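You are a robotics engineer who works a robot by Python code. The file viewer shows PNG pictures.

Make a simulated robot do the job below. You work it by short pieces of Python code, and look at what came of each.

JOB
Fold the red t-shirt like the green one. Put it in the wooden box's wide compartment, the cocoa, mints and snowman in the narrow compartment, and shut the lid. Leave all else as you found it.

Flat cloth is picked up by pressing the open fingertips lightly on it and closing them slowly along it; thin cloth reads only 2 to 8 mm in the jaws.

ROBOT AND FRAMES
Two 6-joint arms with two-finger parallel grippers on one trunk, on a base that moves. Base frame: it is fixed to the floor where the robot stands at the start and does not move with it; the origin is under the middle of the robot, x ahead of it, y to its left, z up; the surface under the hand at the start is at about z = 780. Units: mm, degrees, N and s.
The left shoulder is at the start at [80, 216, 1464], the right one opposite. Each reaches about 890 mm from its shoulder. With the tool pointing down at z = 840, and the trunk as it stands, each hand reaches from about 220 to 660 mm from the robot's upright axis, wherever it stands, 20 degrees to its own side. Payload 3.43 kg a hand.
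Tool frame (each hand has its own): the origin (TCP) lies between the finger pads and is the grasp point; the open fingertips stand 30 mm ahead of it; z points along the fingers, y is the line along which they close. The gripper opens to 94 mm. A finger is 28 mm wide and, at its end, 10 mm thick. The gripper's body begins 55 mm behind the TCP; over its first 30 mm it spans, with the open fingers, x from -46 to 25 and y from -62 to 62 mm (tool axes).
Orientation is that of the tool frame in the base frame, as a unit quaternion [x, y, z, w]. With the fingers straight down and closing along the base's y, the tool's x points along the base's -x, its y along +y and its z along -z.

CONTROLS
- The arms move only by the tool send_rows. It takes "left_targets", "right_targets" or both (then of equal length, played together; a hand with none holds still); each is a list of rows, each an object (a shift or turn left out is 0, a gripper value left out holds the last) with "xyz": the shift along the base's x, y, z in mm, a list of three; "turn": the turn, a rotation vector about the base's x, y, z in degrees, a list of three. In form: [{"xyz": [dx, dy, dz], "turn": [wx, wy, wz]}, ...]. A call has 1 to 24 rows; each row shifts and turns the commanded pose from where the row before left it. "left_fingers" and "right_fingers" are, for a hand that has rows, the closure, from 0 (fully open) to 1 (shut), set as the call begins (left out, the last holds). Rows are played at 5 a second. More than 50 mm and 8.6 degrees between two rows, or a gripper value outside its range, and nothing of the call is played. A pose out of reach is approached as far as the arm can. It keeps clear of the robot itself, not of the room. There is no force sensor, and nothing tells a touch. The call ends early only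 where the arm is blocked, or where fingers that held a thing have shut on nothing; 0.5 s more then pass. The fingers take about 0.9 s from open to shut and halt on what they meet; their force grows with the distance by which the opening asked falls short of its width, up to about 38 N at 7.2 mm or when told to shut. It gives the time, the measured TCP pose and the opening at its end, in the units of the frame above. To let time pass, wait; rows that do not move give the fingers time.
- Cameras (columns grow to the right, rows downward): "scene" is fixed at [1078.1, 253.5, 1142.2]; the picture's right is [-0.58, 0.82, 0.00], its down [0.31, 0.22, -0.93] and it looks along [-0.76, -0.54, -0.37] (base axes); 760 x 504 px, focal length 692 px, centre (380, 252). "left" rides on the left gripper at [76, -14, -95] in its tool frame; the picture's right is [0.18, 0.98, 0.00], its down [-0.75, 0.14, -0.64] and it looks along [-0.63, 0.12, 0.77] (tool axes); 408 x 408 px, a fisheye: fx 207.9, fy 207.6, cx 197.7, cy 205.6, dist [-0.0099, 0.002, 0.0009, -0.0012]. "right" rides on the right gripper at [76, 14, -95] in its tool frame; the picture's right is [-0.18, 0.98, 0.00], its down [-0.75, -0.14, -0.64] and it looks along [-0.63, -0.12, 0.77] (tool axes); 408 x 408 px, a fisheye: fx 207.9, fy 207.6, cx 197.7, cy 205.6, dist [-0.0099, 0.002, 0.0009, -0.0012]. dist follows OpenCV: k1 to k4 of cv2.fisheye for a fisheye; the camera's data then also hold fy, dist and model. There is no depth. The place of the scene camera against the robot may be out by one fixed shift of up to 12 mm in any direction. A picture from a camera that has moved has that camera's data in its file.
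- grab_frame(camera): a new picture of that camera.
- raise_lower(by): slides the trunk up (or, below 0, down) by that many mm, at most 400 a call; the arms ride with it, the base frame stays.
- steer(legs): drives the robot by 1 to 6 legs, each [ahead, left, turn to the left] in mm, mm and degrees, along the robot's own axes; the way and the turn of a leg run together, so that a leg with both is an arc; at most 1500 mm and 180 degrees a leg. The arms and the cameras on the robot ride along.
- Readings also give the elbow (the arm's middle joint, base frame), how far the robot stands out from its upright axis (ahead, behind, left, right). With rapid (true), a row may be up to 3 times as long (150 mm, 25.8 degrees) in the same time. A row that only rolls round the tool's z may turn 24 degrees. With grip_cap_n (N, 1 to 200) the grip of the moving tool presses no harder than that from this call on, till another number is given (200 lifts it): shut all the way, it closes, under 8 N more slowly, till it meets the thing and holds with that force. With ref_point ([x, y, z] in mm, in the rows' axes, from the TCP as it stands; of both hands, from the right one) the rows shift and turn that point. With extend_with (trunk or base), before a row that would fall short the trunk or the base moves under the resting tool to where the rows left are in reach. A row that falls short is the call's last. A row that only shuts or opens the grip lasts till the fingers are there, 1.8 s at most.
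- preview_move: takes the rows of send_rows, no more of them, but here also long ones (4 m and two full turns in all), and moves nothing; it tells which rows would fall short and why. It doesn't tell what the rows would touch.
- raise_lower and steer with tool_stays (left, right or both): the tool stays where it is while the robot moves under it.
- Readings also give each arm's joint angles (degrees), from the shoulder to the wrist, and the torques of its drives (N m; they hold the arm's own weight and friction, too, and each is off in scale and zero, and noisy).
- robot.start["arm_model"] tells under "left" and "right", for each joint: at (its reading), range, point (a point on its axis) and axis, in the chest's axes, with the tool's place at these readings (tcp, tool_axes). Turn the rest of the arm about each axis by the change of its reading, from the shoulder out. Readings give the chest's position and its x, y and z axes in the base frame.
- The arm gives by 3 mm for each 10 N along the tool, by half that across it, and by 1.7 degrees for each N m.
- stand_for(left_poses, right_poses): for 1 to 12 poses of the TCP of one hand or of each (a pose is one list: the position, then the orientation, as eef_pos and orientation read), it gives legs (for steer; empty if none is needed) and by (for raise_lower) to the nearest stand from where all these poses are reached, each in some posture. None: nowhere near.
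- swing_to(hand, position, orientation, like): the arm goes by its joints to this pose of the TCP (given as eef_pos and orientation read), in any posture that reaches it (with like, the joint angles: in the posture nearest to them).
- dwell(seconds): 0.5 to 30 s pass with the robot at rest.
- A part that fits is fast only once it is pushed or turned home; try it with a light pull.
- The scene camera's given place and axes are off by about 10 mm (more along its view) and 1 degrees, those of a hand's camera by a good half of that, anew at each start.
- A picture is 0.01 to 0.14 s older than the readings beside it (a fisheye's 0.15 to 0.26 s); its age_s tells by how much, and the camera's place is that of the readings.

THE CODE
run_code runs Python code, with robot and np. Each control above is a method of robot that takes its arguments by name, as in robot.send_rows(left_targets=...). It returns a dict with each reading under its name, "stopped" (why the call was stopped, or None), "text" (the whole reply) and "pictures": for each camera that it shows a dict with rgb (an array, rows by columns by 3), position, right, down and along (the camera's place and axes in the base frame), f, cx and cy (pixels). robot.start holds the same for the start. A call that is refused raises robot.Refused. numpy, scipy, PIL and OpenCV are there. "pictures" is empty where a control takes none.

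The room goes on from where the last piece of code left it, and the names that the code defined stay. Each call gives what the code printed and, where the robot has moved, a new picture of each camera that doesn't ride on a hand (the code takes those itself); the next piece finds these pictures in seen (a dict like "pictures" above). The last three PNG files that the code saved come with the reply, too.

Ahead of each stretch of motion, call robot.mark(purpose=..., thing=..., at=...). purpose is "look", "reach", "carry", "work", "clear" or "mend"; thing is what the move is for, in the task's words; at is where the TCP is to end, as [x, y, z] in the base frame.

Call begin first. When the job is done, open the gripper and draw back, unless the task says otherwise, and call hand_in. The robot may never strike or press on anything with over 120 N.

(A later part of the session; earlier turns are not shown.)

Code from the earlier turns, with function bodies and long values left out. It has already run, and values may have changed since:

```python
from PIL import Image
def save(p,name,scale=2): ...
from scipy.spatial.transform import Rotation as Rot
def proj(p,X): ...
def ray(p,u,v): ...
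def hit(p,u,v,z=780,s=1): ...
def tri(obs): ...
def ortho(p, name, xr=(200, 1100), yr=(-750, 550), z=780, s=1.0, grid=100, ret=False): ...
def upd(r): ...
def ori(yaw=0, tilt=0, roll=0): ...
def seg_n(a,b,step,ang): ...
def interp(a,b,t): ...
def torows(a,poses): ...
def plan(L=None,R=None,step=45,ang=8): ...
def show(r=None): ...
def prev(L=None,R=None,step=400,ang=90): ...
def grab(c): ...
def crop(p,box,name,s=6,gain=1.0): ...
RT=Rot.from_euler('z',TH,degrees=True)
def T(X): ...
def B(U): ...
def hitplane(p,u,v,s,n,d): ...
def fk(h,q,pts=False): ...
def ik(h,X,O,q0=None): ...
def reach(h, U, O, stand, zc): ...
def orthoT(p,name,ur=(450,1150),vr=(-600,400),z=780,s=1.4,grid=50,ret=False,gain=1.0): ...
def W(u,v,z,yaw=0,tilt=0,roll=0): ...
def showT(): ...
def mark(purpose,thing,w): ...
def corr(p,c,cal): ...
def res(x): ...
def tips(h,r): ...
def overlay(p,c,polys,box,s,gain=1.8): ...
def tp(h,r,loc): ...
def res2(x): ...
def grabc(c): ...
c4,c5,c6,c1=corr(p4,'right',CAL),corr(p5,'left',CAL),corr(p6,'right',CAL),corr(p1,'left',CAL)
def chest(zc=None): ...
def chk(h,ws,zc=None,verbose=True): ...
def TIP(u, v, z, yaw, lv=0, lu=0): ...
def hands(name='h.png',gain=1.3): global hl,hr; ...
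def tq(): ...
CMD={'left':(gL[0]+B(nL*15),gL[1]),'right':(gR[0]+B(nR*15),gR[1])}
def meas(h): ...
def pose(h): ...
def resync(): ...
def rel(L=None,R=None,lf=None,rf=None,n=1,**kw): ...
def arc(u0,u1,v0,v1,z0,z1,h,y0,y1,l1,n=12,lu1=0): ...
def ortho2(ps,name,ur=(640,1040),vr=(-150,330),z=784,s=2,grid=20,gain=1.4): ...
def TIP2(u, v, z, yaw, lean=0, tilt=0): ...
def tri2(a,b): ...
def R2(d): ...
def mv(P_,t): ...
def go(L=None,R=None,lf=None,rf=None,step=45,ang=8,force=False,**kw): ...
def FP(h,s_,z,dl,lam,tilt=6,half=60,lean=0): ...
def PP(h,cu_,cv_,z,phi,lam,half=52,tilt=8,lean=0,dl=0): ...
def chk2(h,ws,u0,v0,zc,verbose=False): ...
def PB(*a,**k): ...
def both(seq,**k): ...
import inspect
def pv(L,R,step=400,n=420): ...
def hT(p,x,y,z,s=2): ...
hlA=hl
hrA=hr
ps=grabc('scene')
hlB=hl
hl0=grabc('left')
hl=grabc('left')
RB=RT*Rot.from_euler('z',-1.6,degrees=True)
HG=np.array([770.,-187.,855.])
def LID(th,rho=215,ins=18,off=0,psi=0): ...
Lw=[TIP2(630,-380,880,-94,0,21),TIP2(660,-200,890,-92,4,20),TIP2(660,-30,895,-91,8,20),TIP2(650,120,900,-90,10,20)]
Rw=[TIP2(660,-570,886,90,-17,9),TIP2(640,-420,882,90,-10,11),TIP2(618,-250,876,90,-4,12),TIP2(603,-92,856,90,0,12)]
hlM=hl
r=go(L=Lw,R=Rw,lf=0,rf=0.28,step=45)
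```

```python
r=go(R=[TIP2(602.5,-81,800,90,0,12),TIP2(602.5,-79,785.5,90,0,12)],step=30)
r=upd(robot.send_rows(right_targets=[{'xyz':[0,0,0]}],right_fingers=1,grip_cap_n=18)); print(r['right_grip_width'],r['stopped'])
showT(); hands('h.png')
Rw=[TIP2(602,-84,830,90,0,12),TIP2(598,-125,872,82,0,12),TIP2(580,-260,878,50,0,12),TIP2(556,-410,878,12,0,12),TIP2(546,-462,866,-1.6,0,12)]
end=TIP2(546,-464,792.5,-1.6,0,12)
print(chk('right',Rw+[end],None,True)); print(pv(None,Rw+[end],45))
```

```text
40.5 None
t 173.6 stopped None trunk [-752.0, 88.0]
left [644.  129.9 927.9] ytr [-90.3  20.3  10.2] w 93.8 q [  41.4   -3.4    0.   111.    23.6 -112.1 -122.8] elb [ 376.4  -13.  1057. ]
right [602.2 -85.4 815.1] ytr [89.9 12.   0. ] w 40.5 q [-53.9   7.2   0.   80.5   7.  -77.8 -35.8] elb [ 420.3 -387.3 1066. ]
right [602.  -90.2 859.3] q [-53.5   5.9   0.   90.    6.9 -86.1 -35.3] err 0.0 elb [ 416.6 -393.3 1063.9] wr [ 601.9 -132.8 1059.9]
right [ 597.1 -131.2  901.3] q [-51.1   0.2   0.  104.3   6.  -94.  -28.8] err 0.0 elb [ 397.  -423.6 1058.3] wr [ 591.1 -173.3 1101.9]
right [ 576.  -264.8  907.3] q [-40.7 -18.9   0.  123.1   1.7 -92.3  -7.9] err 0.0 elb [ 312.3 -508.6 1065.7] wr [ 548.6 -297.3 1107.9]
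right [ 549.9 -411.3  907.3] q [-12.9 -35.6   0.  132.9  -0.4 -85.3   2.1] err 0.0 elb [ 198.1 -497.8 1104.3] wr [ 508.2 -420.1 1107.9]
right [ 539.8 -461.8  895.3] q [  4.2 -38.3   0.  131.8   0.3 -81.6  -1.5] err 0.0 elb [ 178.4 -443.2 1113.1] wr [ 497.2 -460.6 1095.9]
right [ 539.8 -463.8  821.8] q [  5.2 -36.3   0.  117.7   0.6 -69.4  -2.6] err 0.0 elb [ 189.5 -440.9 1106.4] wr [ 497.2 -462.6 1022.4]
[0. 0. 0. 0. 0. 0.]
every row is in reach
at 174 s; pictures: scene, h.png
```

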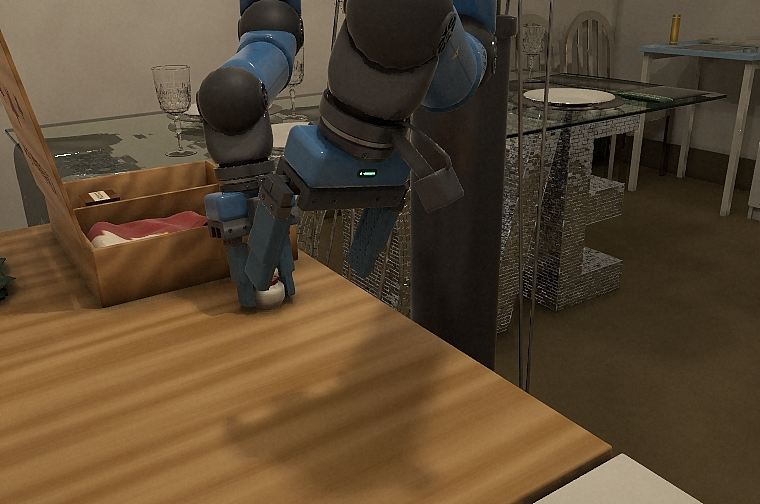

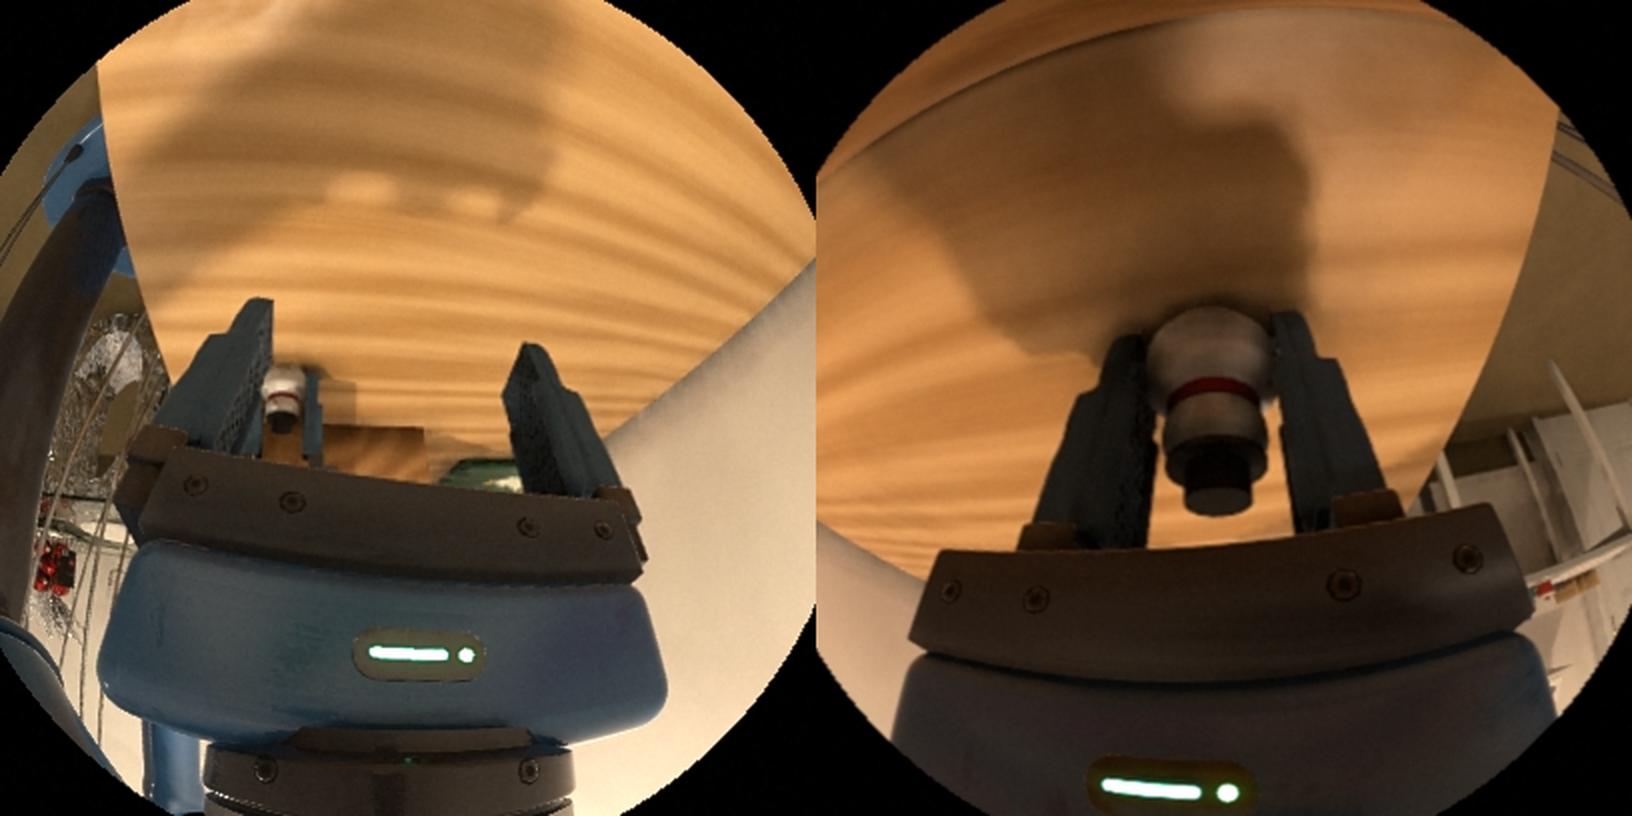

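```python
mark('carry','snowman',end)
r=go(R=Rw,step=42)
showT(); hands('h.png')
ortho2([hr],'o.png',(470,760),(-560,-380),845,4,10,1.4)
print(T(hr['position']))
```

```text
t 177.4 stopped None trunk [-752.0, 88.0]
left [644.2 130.  928.4] ytr [-90.2  20.2  10.2] w 93.8 q [  41.4   -3.3    0.   111.    23.6 -112.2 -122.8] elb [ 377.   -11.7 1057. ]
right [ 539.  -462.2  895.6] ytr [-1.6 12.2 -0.4] w 40.5 q [  3.6 -38.6   0.  132.   -0.2 -81.2  -0.8] elb [ 177.1 -445.2 1114. ]
[ 448.9 -445.5  964.6]
at 177 s; pictures: scene, h.png, o.png
```

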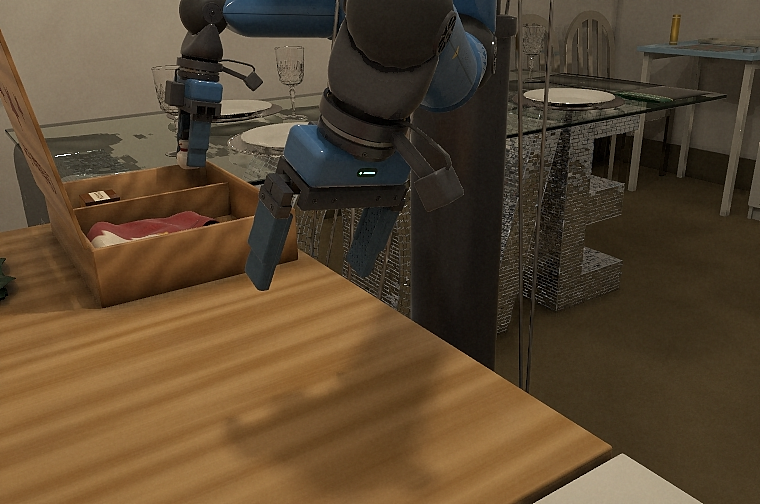

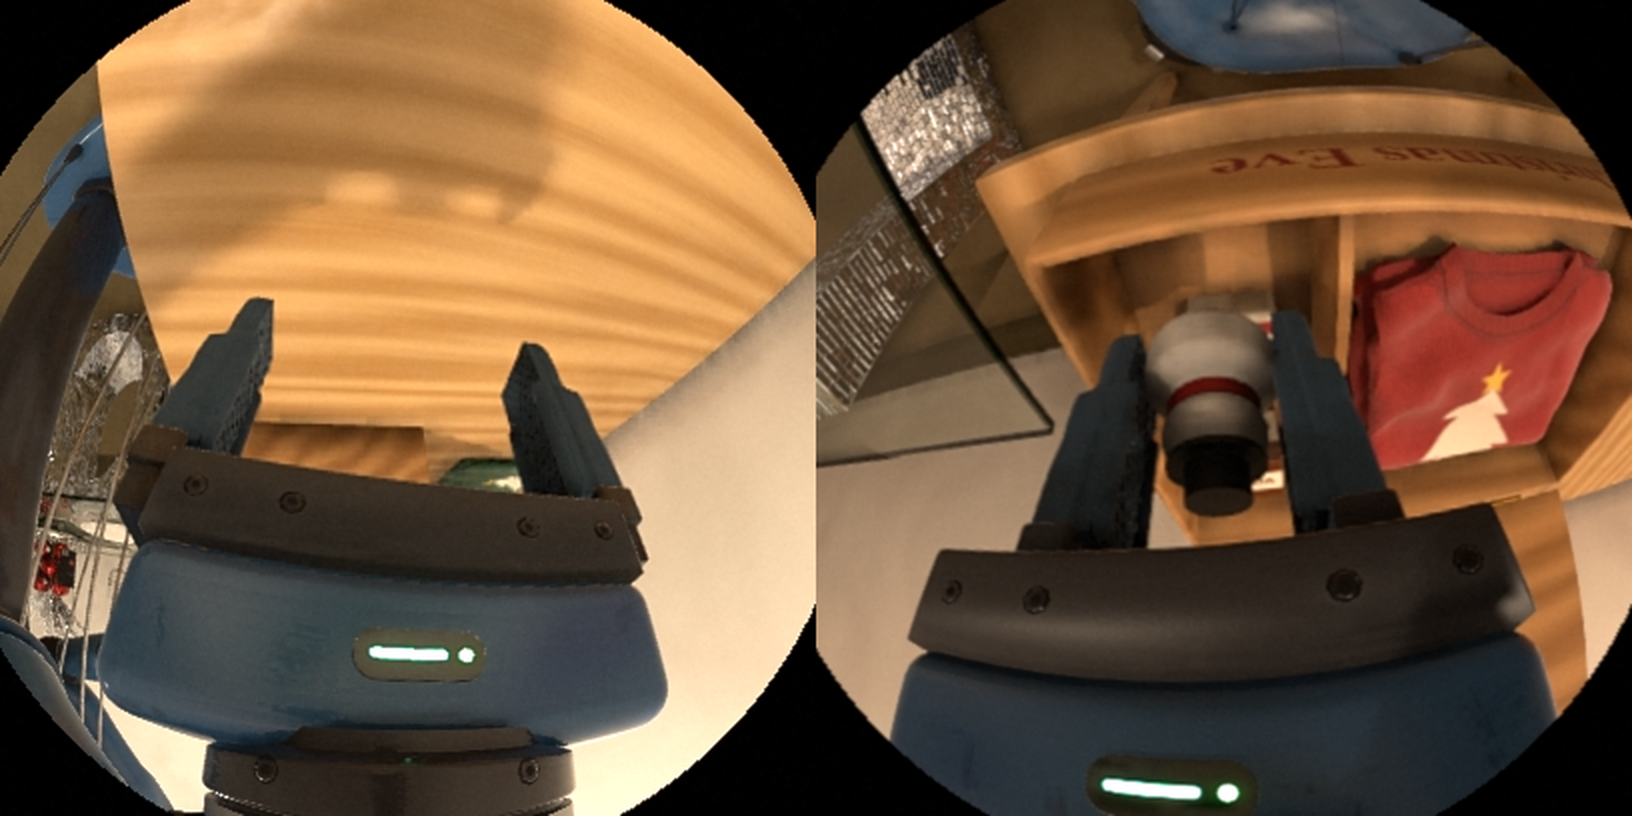

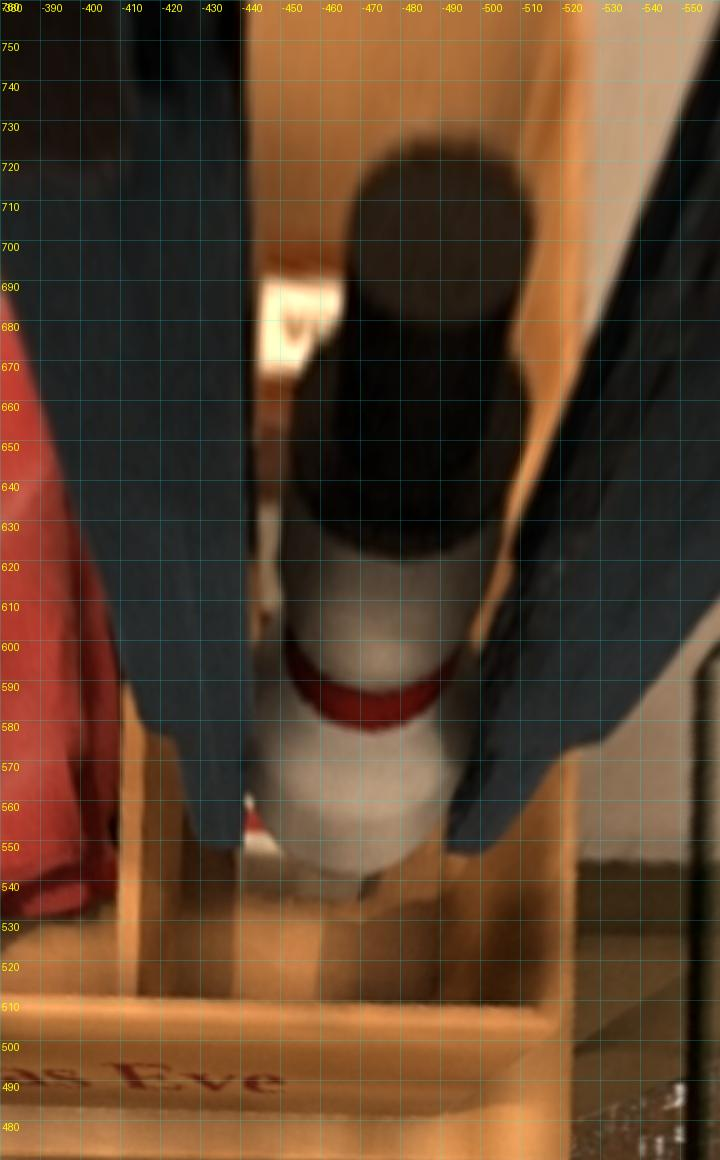

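```python
r=go(R=[TIP2(546,-463,815,-1.6,0,12),TIP2(546,-463,799,-1.6,0,12),TIP2(546,-463,792.2,-1.6,0,12)],step=26)
hrC=grabc('right')
mark('clear','snowman',TIP2(545,-463,890,-1.6,0,12))
r=upd(robot.send_rows(right_targets=[{'xyz':[0,0,0]}],right_fingers=0.45)); print(r['right_grip_width'])
hr=grabc('right'); showT()
Image.fromarray(np.clip(np.hstack([hrC['rgb'],hr['rgb']])*1.6,0,255).astype(np.uint8)).resize((1632,816),Image.LANCZOS).save('h.png')
```

```text
51.3
t 179.3 stopped None trunk [-752.0, 88.0]
left [644.2 130.2 928.3] ytr [-90.3  20.3  10.2] w 93.8 q [  41.5   -3.3    0.   111.    23.6 -112.2 -122.8] elb [ 377.   -11.7 1057. ]
right [ 538.9 -462.4  822.3] ytr [-1.6 12.2 -0.4] w 51.3 q [  3.8 -36.6   0.  117.9  -0.2 -69.   -1. ] elb [ 187.9 -445.4 1108. ]
at 179 s; pictures: scene, h.png
```

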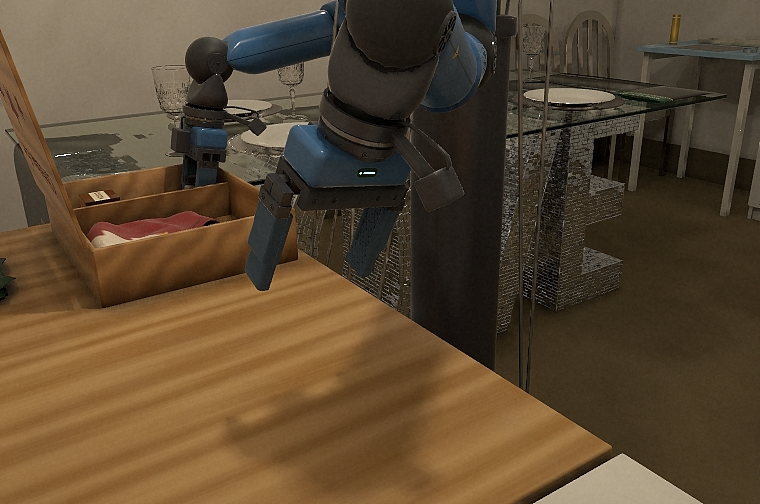

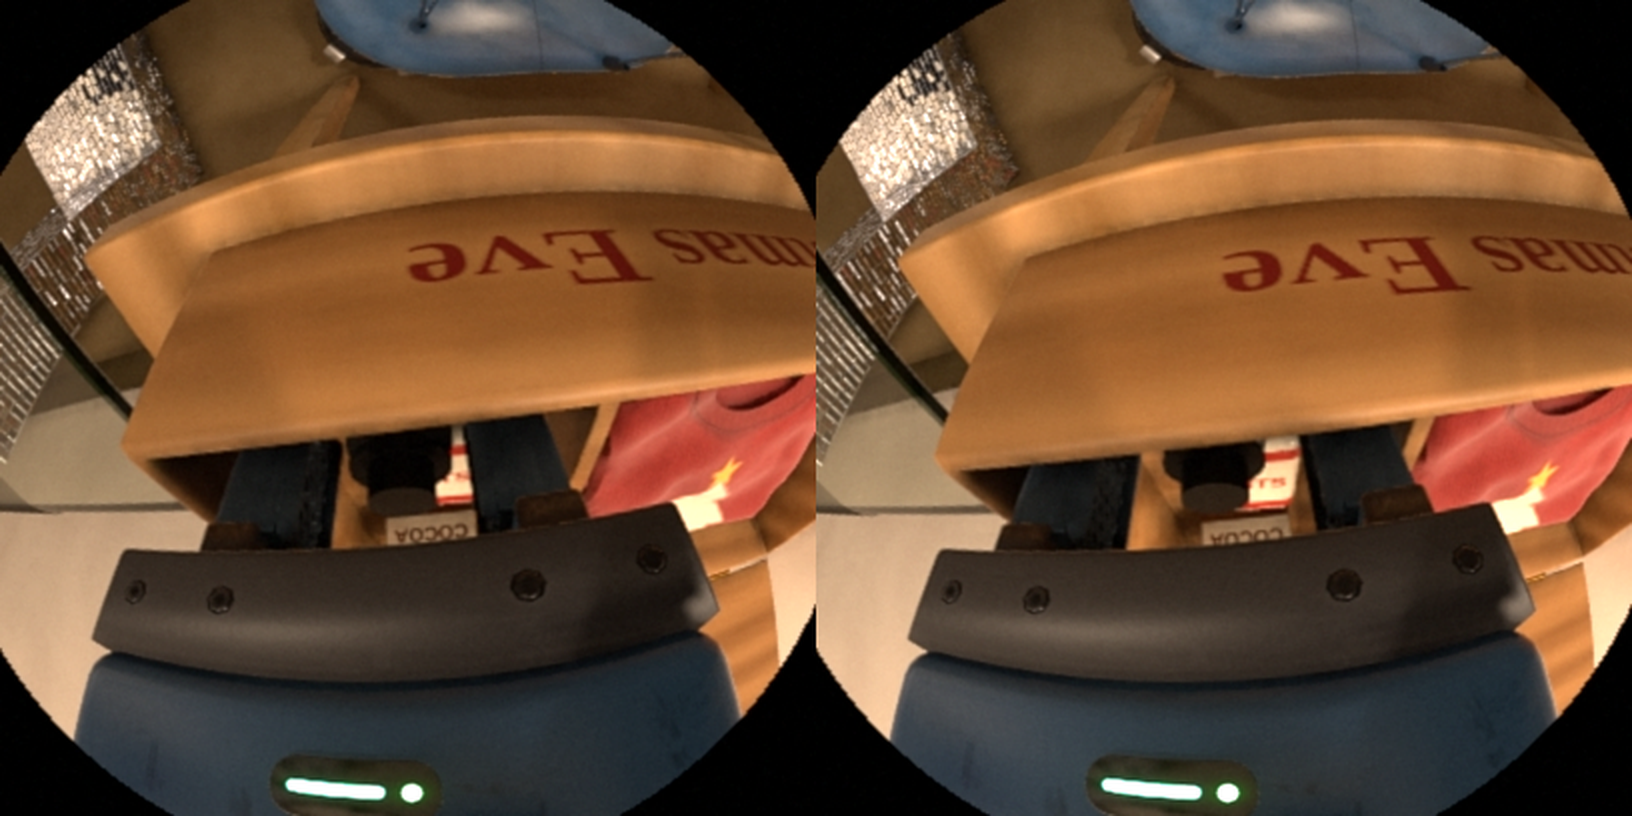

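```python
Rw=[TIP2(545,-463,830,-1.6,0,12),TIP2(548,-464,875,-1.6,0,13),TIP2(570,-485,925,5,0,18)]
print(pv(None,Rw,45))
r=go(R=Rw,step=35)
showT(); hands('h.png'); hrD=hr
ps=grabc('scene'); crop(ps,(0,0,330,330),'s.png',4,1.5)
```

```text
right hand would fall short: row 4 (row 4: the arm would meet the robot's body; short by 17.0 mm and 2.0 degrees; no clear posture reaches the last pose from here; it does with the base -100.0 mm ahead and 0.0 to the left; it does with the tool turned by [-14.0, 4.0, -5.0] degrees about the base axes; with extend_with the robot looks for a place from which the rows are in reach)
OFF right 16.72034096471822 t: 181.0
left_eef_pos: [649.0, -103.7, 928.3]
left_orientation: [0.798, 0.57, -0.095, 0.172]
left_grip_width: 93.8
left_joint angles: [41.4, -3.3, 0.0, 111.0, 23.6, -112.2, -122.8]
left_joint torques: [0.25, 5.59, 0.0, 5.73, 0.62, -0.05, 0.08]
left_elbow: [349.0, -143.0, 1057.0]
right_eef_pos: [351.4, -642.8, 939.7]
right_orientation: [0.151, 0.978, -0.024, 0.142]
right_grip_width: 51.3
right_join
t: 181.0
left_eef_pos: [649.0, -103.7, 928.3]
left_orientation: [0.798, 0.57, -0.095, 0.172]
left_grip_width: 93.8
left_joint angles: [41.4, -3.3, 0.0, 111.0, 23.6, -112.2, -122.8]
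left_joint torques: [0.25, 5.59, 0.0, 5.73, 0.62, -0.05, 0.08]
left_elbow: [349.0, -143.0, 1057.0]
right_eef_pos: [351.4, -642.8, 939.7]
right_orientation: [0.151, 0.978, -0.024, 0.142]
right_grip_width: 51.3
right_joint angles: [13.7, -38.0, 0.0, 139.0, 4.2, -84.9, -15.3]
right_joint torques: [0.31, -1.17, 0.74, 7.8, 0.09, 0.19, -0.11]
right_elbow: [28.0, -450.0, 1112.0]
right hand out of reach, approached as far as the arm can: row 6 (row 6: the arm would meet the robot's body; short by 17.0 mm and 2.0 degrees)
right joints allow a turn about the tool's z of: [0.0, -150.0]
trunk travel left (down, up): [-752.0, 88.0]
robot x, y, heading: [191.0, -324.4, -19.5]
stands out: [420.0, 400.0, 500.0, 330.0]
chest position: [187.2, -326.3, 1420.4]
chest axes: [[0.9433, -0.332, -0.0001], [0.332, 0.9433, 0.0001], [0.0001, -0.0001, 1.0]]
Traceback (most recent call last):
  File "code104", line 3, in <module>
    r=go(R=Rw,step=35)
  File "code50", line 12, in go
    print(r['text']); resync(); raise RuntimeError('fell short')
                                ^^^^^^^^^^^^^^^^^^^^^^^^^^^^^^^^
RuntimeError: fell short
at 181 s; pictures: scene
```

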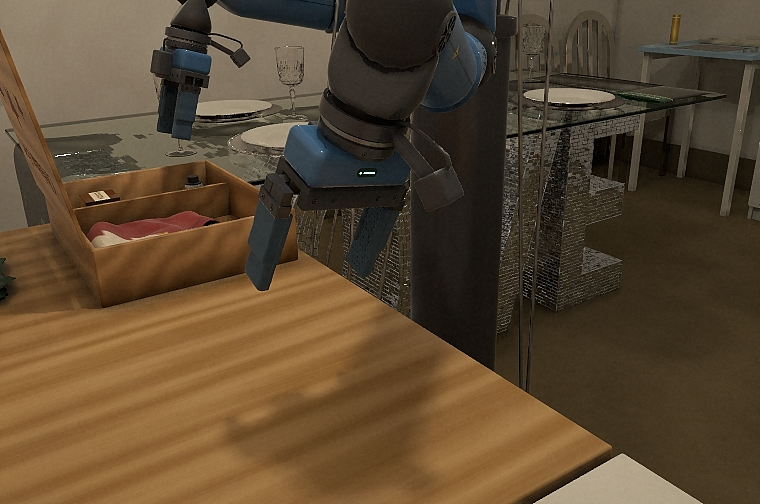

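```python
showT(); hands('h.png'); hrD=hr
ps=grabc('scene'); crop(ps,(0,0,330,330),'s.png',4,1.5)
Image.fromarray(np.clip(np.hstack([hlA['rgb'],hrA['rgb']])*1.3,0,255).astype(np.uint8)).resize((1632,816),Image.LANCZOS).save('a.png')
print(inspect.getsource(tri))
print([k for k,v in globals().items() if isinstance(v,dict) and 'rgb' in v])
```

```text
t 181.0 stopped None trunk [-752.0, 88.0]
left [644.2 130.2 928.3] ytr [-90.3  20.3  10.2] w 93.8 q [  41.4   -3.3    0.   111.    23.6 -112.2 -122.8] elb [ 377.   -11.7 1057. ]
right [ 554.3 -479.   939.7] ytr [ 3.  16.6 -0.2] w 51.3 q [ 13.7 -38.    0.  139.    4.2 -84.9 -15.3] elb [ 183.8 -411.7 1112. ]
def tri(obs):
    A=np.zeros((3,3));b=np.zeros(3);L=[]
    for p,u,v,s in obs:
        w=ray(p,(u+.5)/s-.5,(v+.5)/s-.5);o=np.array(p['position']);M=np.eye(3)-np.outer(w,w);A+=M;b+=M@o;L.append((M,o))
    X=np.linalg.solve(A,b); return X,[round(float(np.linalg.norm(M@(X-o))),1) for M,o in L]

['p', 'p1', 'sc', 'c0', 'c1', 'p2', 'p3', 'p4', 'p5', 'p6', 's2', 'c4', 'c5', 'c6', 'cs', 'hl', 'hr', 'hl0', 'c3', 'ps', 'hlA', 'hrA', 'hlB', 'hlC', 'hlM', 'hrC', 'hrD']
at 181 s; pictures: h.png, s.png, a.png
```

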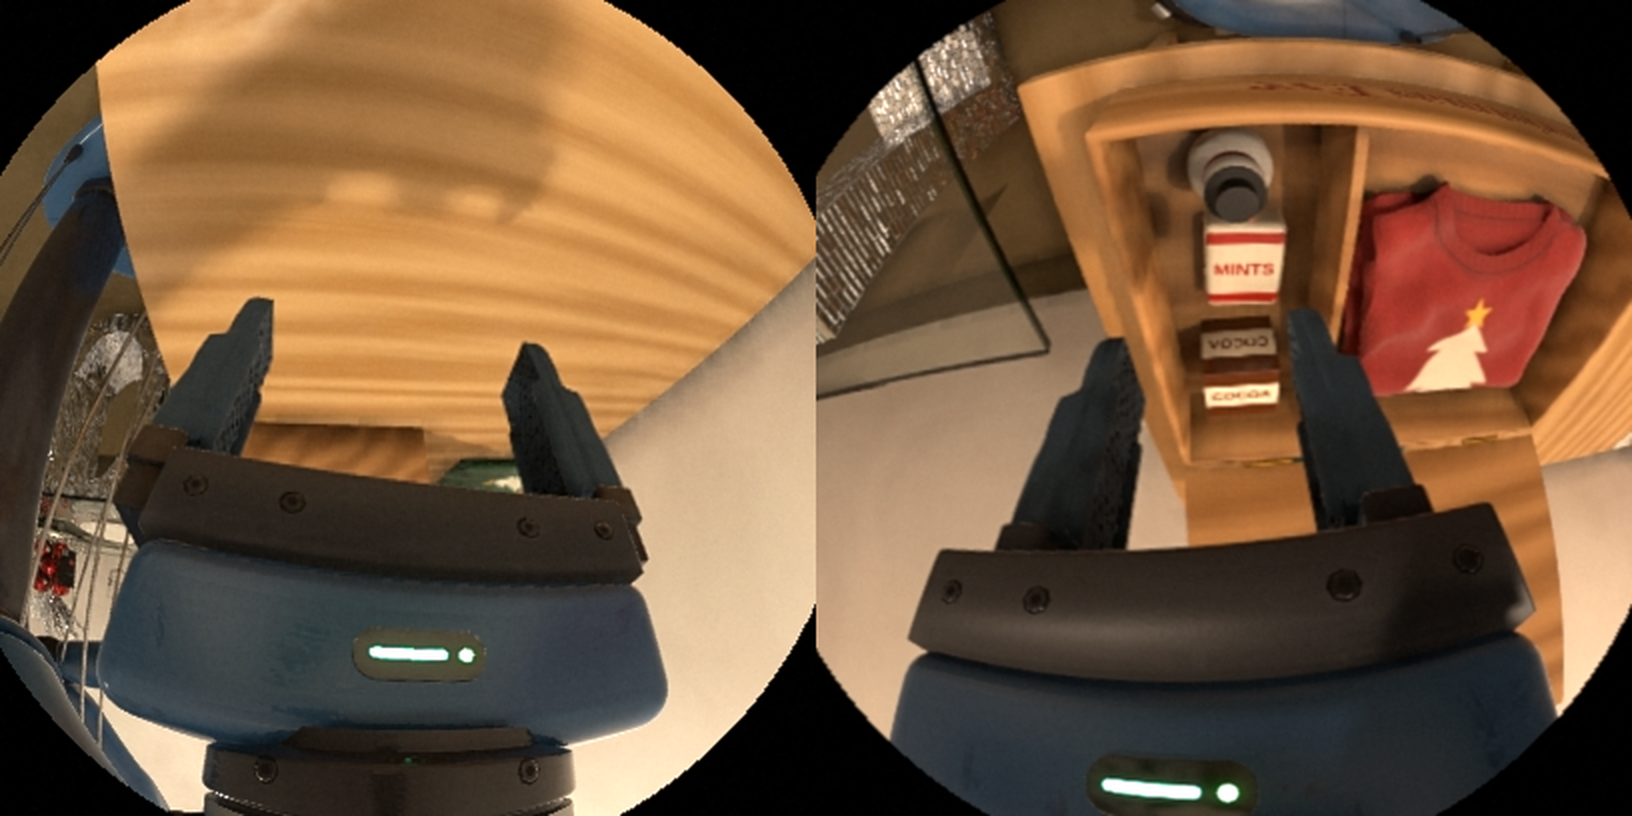

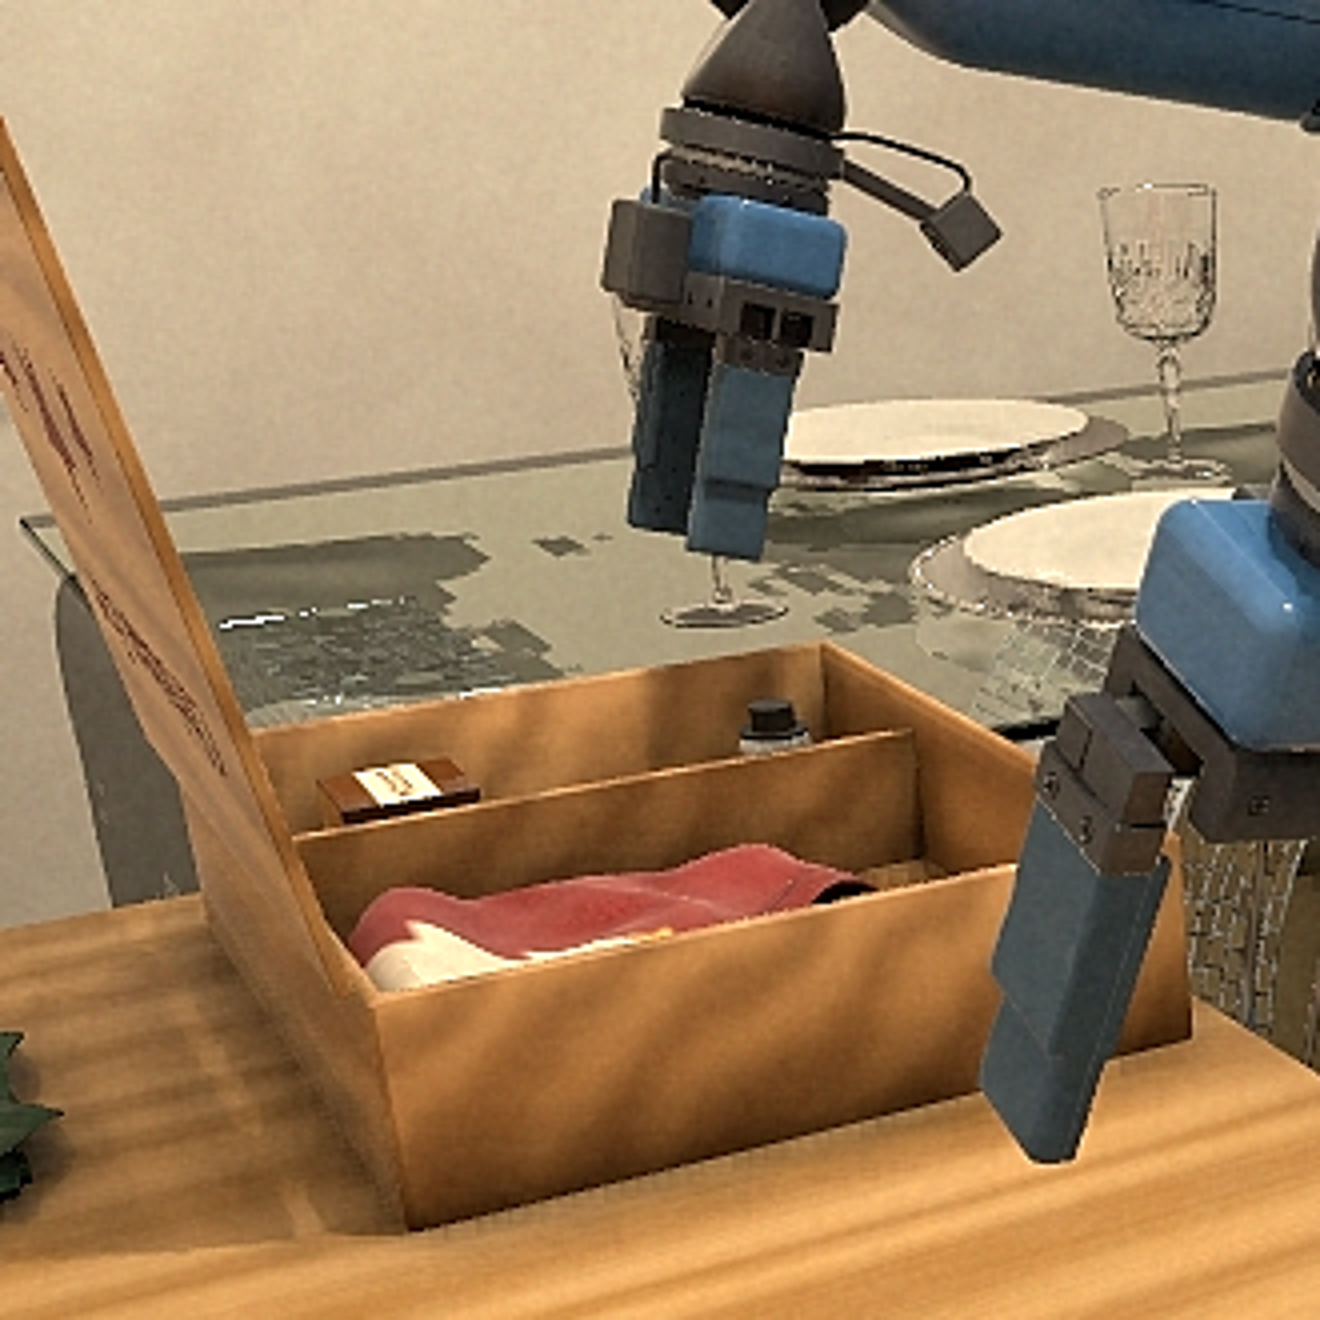

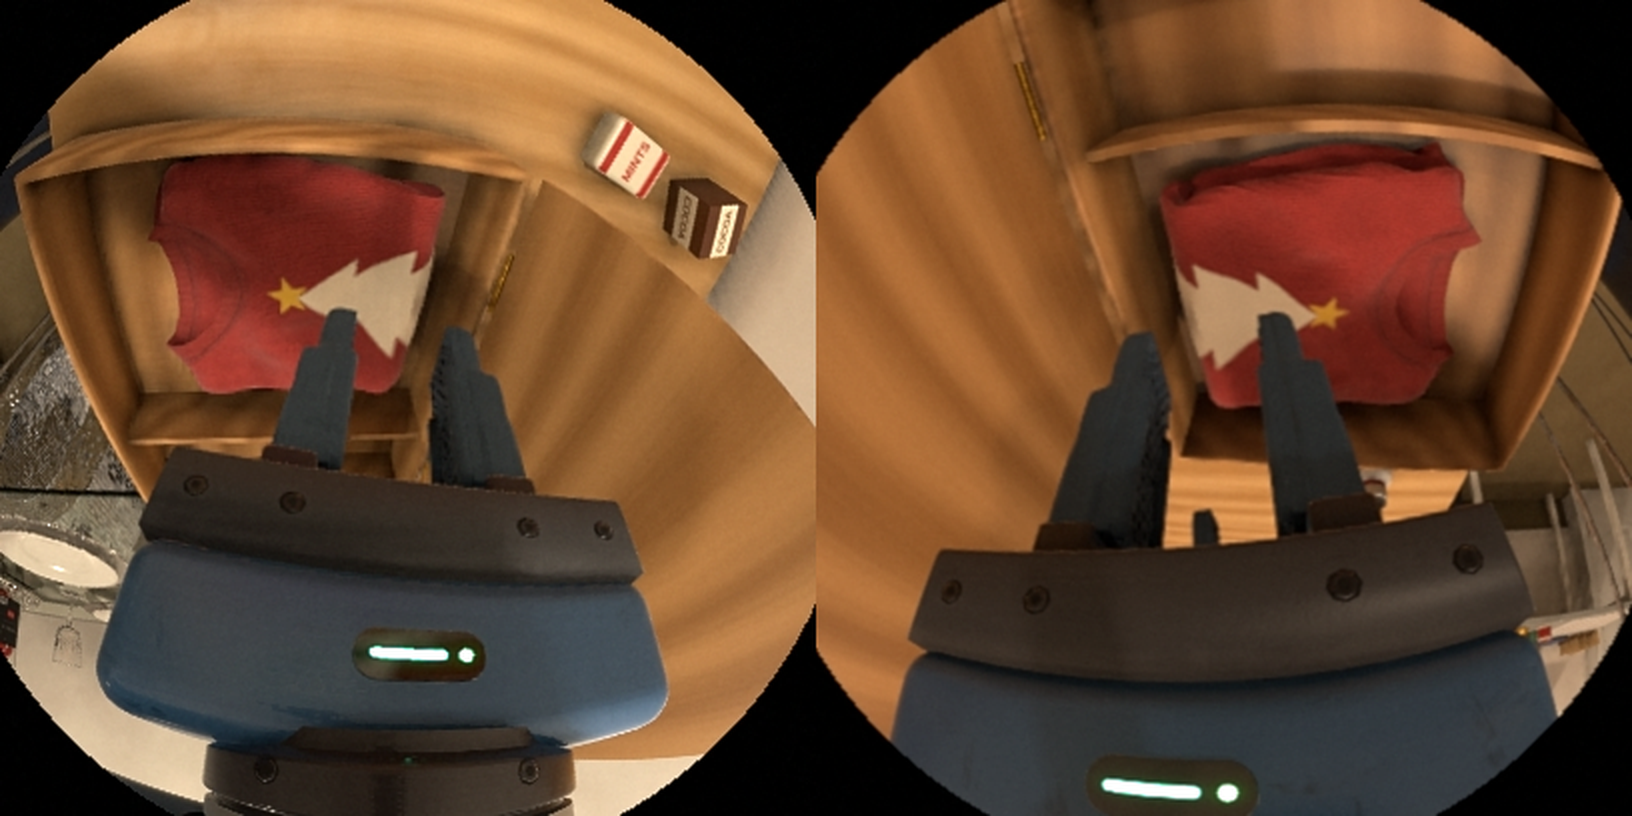

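```python
def tT(o): X,e=tri(o); return T(X),e
print('R hinge -v end',tT([(hrD,1248-816,464,2),(hlM,698,394,2),(hrA,1021-816,62,2)]))
print('R hinge +v end',tT([(hrD,1292-816,463,2),(hlM,746,354,2),(hrA,1040-816,138,2)]))
print('L hinge +v end',tT([(hrD,1505-816,437,2),(hlA,510,257,2)]))
print('L hinge -v end',tT([(hrD,1462-816,443,2),(hlA,492,305,2)]))
print('lid low-left',tT([(hrD,1533-816,435,2),(hlA,541,181,2)]))
print('lid low-right',tT([(hrD,1184-816,468,2),(hlM,652,438,2)]))
def onv(p,x,y,s,v):
    w=RT.inv().apply(ray(p,(x+.5)/s-.5,(y+.5)/s-.5)); o=RT.inv().apply(np.array(p['position'])); return (o+w*(v-o[1])/w[1]).round(1)
print('left edge scene',onv(ps,3,120,4,-189),onv(ps,352,965,4,-189),onv(ps,0,160,4,-189),onv(ps,337,990,4,-189))
print('left edge hrD',onv(hrD,1533-816,435,2,-189),onv(hrD,1555-816,560,2,-189),onv(hrD,1562-816,700,2,-189))
print('right edge scene',onv(ps,0,395,4,-521),onv(ps,175,778,4,-521))
print('right edge hlM',onv(hlM,652,438,2,-521),onv(hlM,685,560,2,-521),onv(hlM,699,755,2,-521))
print('shirt',onv(ps,760,845,4,-375),onv(ps,395,888,4,-370),onv(ps,560,880,4,-378),onv(ps,420,922,4,-335))
print('star',tT([(hlA,287,296,2),(hrA,1326-816,314,2),(hrD,1478-816,315,2)]))
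print('tree tips',tT([(hlA,415,251,2),(hrA,1218-816,369,2)]),tT([(hlA,393,358,2),(hrA,1194-816,264,2)]))
```

```text
R hinge -v end (array([ 760.2, -472.3,  855.9]), [1.6, 0.9, 2.2])
R hinge +v end (array([ 763.9, -435.2,  856.4]), [1.3, 1.3, 0.7])
L hinge +v end (array([ 762.2, -231.7,  862.3]), [1.3, 1.3])
L hinge -v end (array([ 770.5, -272.5,  853.9]), [2.7, 2.7])
lid low-left (array([ 768.6, -188.4,  860.3]), [0.9, 0.9])
lid low-right (array([ 765.4, -523.9,  853.6]), [1.1, 1.1])
left edge scene [ 815.7 -189.  1097.7] [ 770.7 -189.   863.3] [ 818.2 -189.  1088.4] [ 775.9 -189.   856.8]
left edge hrD [ 769.  -189.   860.9] [ 796.4 -189.   981. ] [ 820.7 -189.  1123.2]
right edge scene [ 793.3 -521.   985.5] [ 761.6 -521.   836.4]
right edge hlM [ 763.2 -521.   856.3] [ 776.9 -521.   930.4] [ 793.2 -521.  1048.3]
shirt [ 585.7 -375.   813.1] [ 719.4 -370.   825.2] [ 660.6 -378.   813.7] [ 720.2 -335.   822.8]
star (array([ 649.3, -293.7,  815.2]), [0.8, 0.8, 0.8])
tree tips (array([ 724.5, -254.9,  821.6]), [0.2, 0.2]) (array([ 722.4, -339.6,  824. ]), [1.1, 1.1])
at 181 s; pictures: none, as the robot has not moved
```

```python
names=['p','p1','c0','c1','p2','p3','p4','p5','p6','c3','c4','c5','c6','hlB']
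G=B([940,-364,795])
for n in names:
    q=globals()[n]; uv=proj(q,G[None])[0]; print(n,T(q['position']),uv.round(0),q['rgb'].shape)
crop(hlB,(120,170,260,260),'a.png',9,1.5)
```

```text
p [ 556.5 -144.8 1096.3] [315. 167.] (408, 408, 3)
p1 [ 448.8  281.5 1184.4] [-12.  71.] (408, 408, 3)
c0 [ 477.8 -237.4 1086.7] [119. 259.] (408, 408, 3)
c1 [ 440.2  279.3 1188.4] [-9. 71.] (408, 408, 3)
p2 [ 808.3  158.5 1184.5] [ 7. 26.] (408, 408, 3)
p3 [ 659.  -339.9 1094.5] [210. 217.] (408, 408, 3)
p4 [ 901.1   -0.7 1080.2] [102. 114.] (408, 408, 3)
p5 [553.2 229.8 995.4] [166. 327.] (408, 408, 3)
p6 [ 637.3  -13.7 1004.9] [238. 296.] (408, 408, 3)
c3 [ 661.3 -339.9 1086.8] [209. 218.] (408, 408, 3)
c4 [ 904.4   -4.3 1073.8] [100. 112.] (408, 408, 3)
c5 [ 550.8  232.5 1004.6] [166. 326.] (408, 408, 3)
c6 [638.7 -15.5 997.2] [237. 298.] (408, 408, 3)
hlB [809.   21.3 994.9] [174. 219.] (408, 408, 3)
at 181 s; pictures: a.png
```

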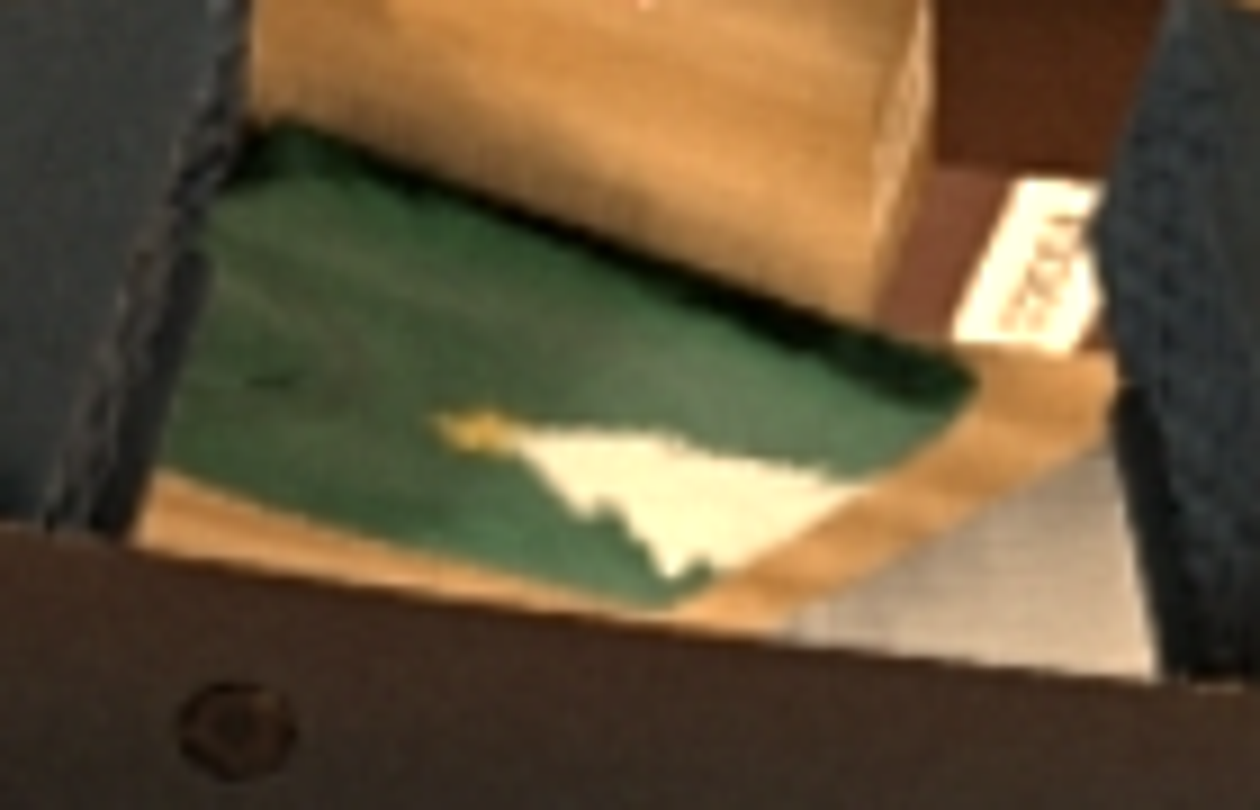

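```python
ortho2([c4,hlB,hl0,c6],'o.png',(810,1060),(-480,-250),800,1.9,20,1.6)
ortho2([hlA,hrA,hrD],'a.png',(520,770),(-420,-180),815,2.2,20,1.4)
```

```text
at 181 s; pictures: o.png, a.png
```

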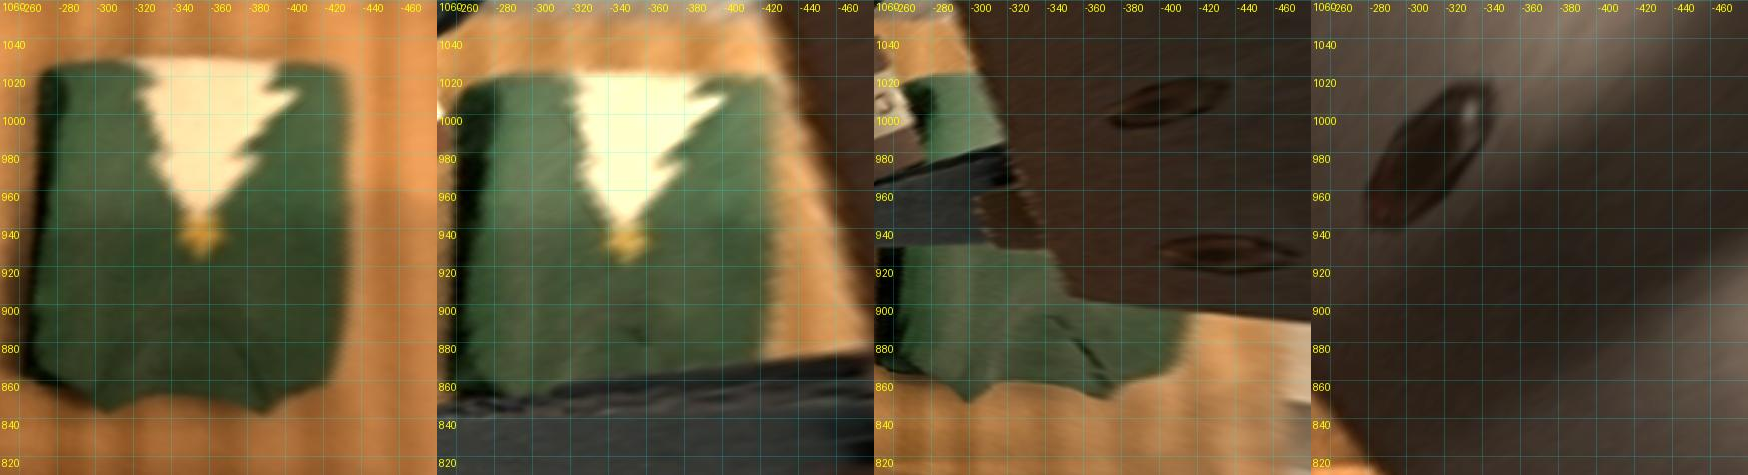

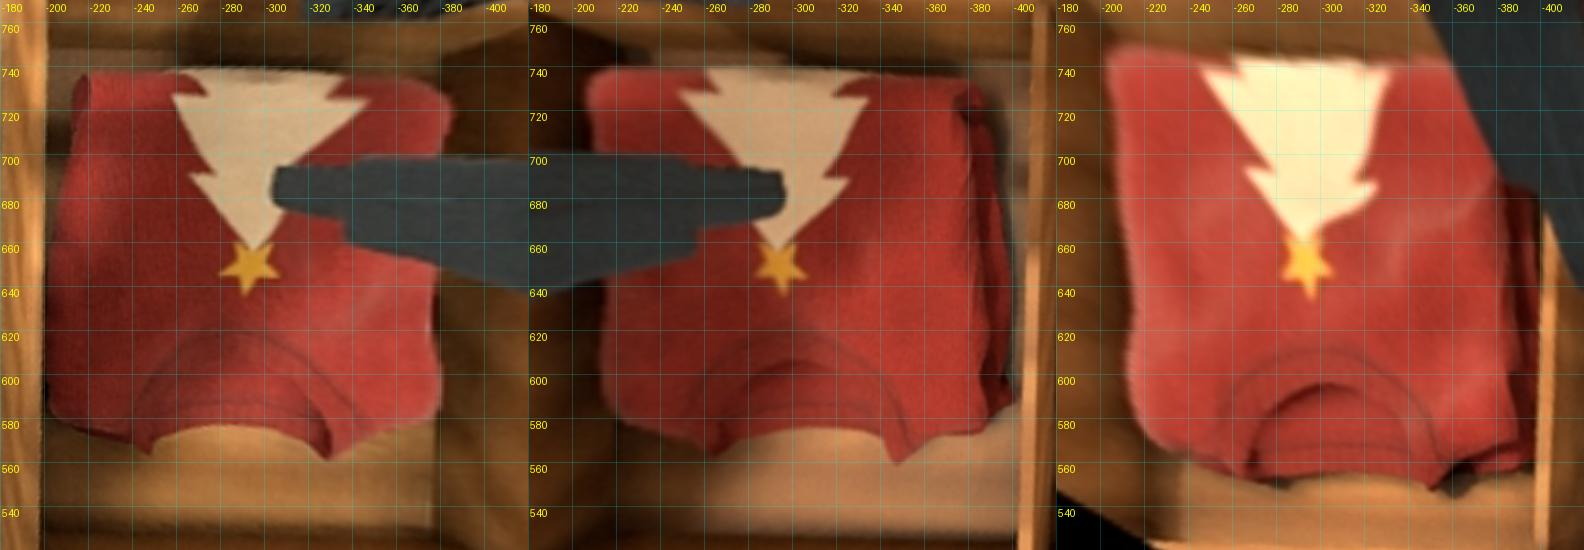

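```python
Rw=[TIP2(620,-410,895,0,0,14),TIP2(695,-320,865,-1.6,0,12),TIP2(713,-297,835,-1.6,0,10),TIP2(715,-297,815,-1.6,0,8),TIP2(716,-297,801,-1.6,0,8)]
t=pv(None,Rw,35); print(t); assert t.startswith('every')
mark('work','red t-shirt',Rw[-1])
r=go(R=Rw,rf=0.1,step=35)
showT(); hands('h.png')
ps=grabc('scene'); crop(ps,(0,60,380,320),'s.png',4,1.5)
```

```text
every row is in reach
t 183.6 stopped None trunk [-752.0, 88.0]
left [644.  130.3 928.4] ytr [-90.3  20.3  10.2] w 93.8 q [  41.4   -3.3    0.   111.    23.6 -112.1 -122.8] elb [ 377.   -11.7 1057. ]
right [ 711.7 -297.2  832.2] ytr [-1.8  8.2  0.1] w 84.3 q [-25.9  -1.4   0.   94.1  -3.8 -85.4  28.8] elb [ 398.8 -441.3 1057. ]
at 184 s; pictures: scene, h.png, s.png
```

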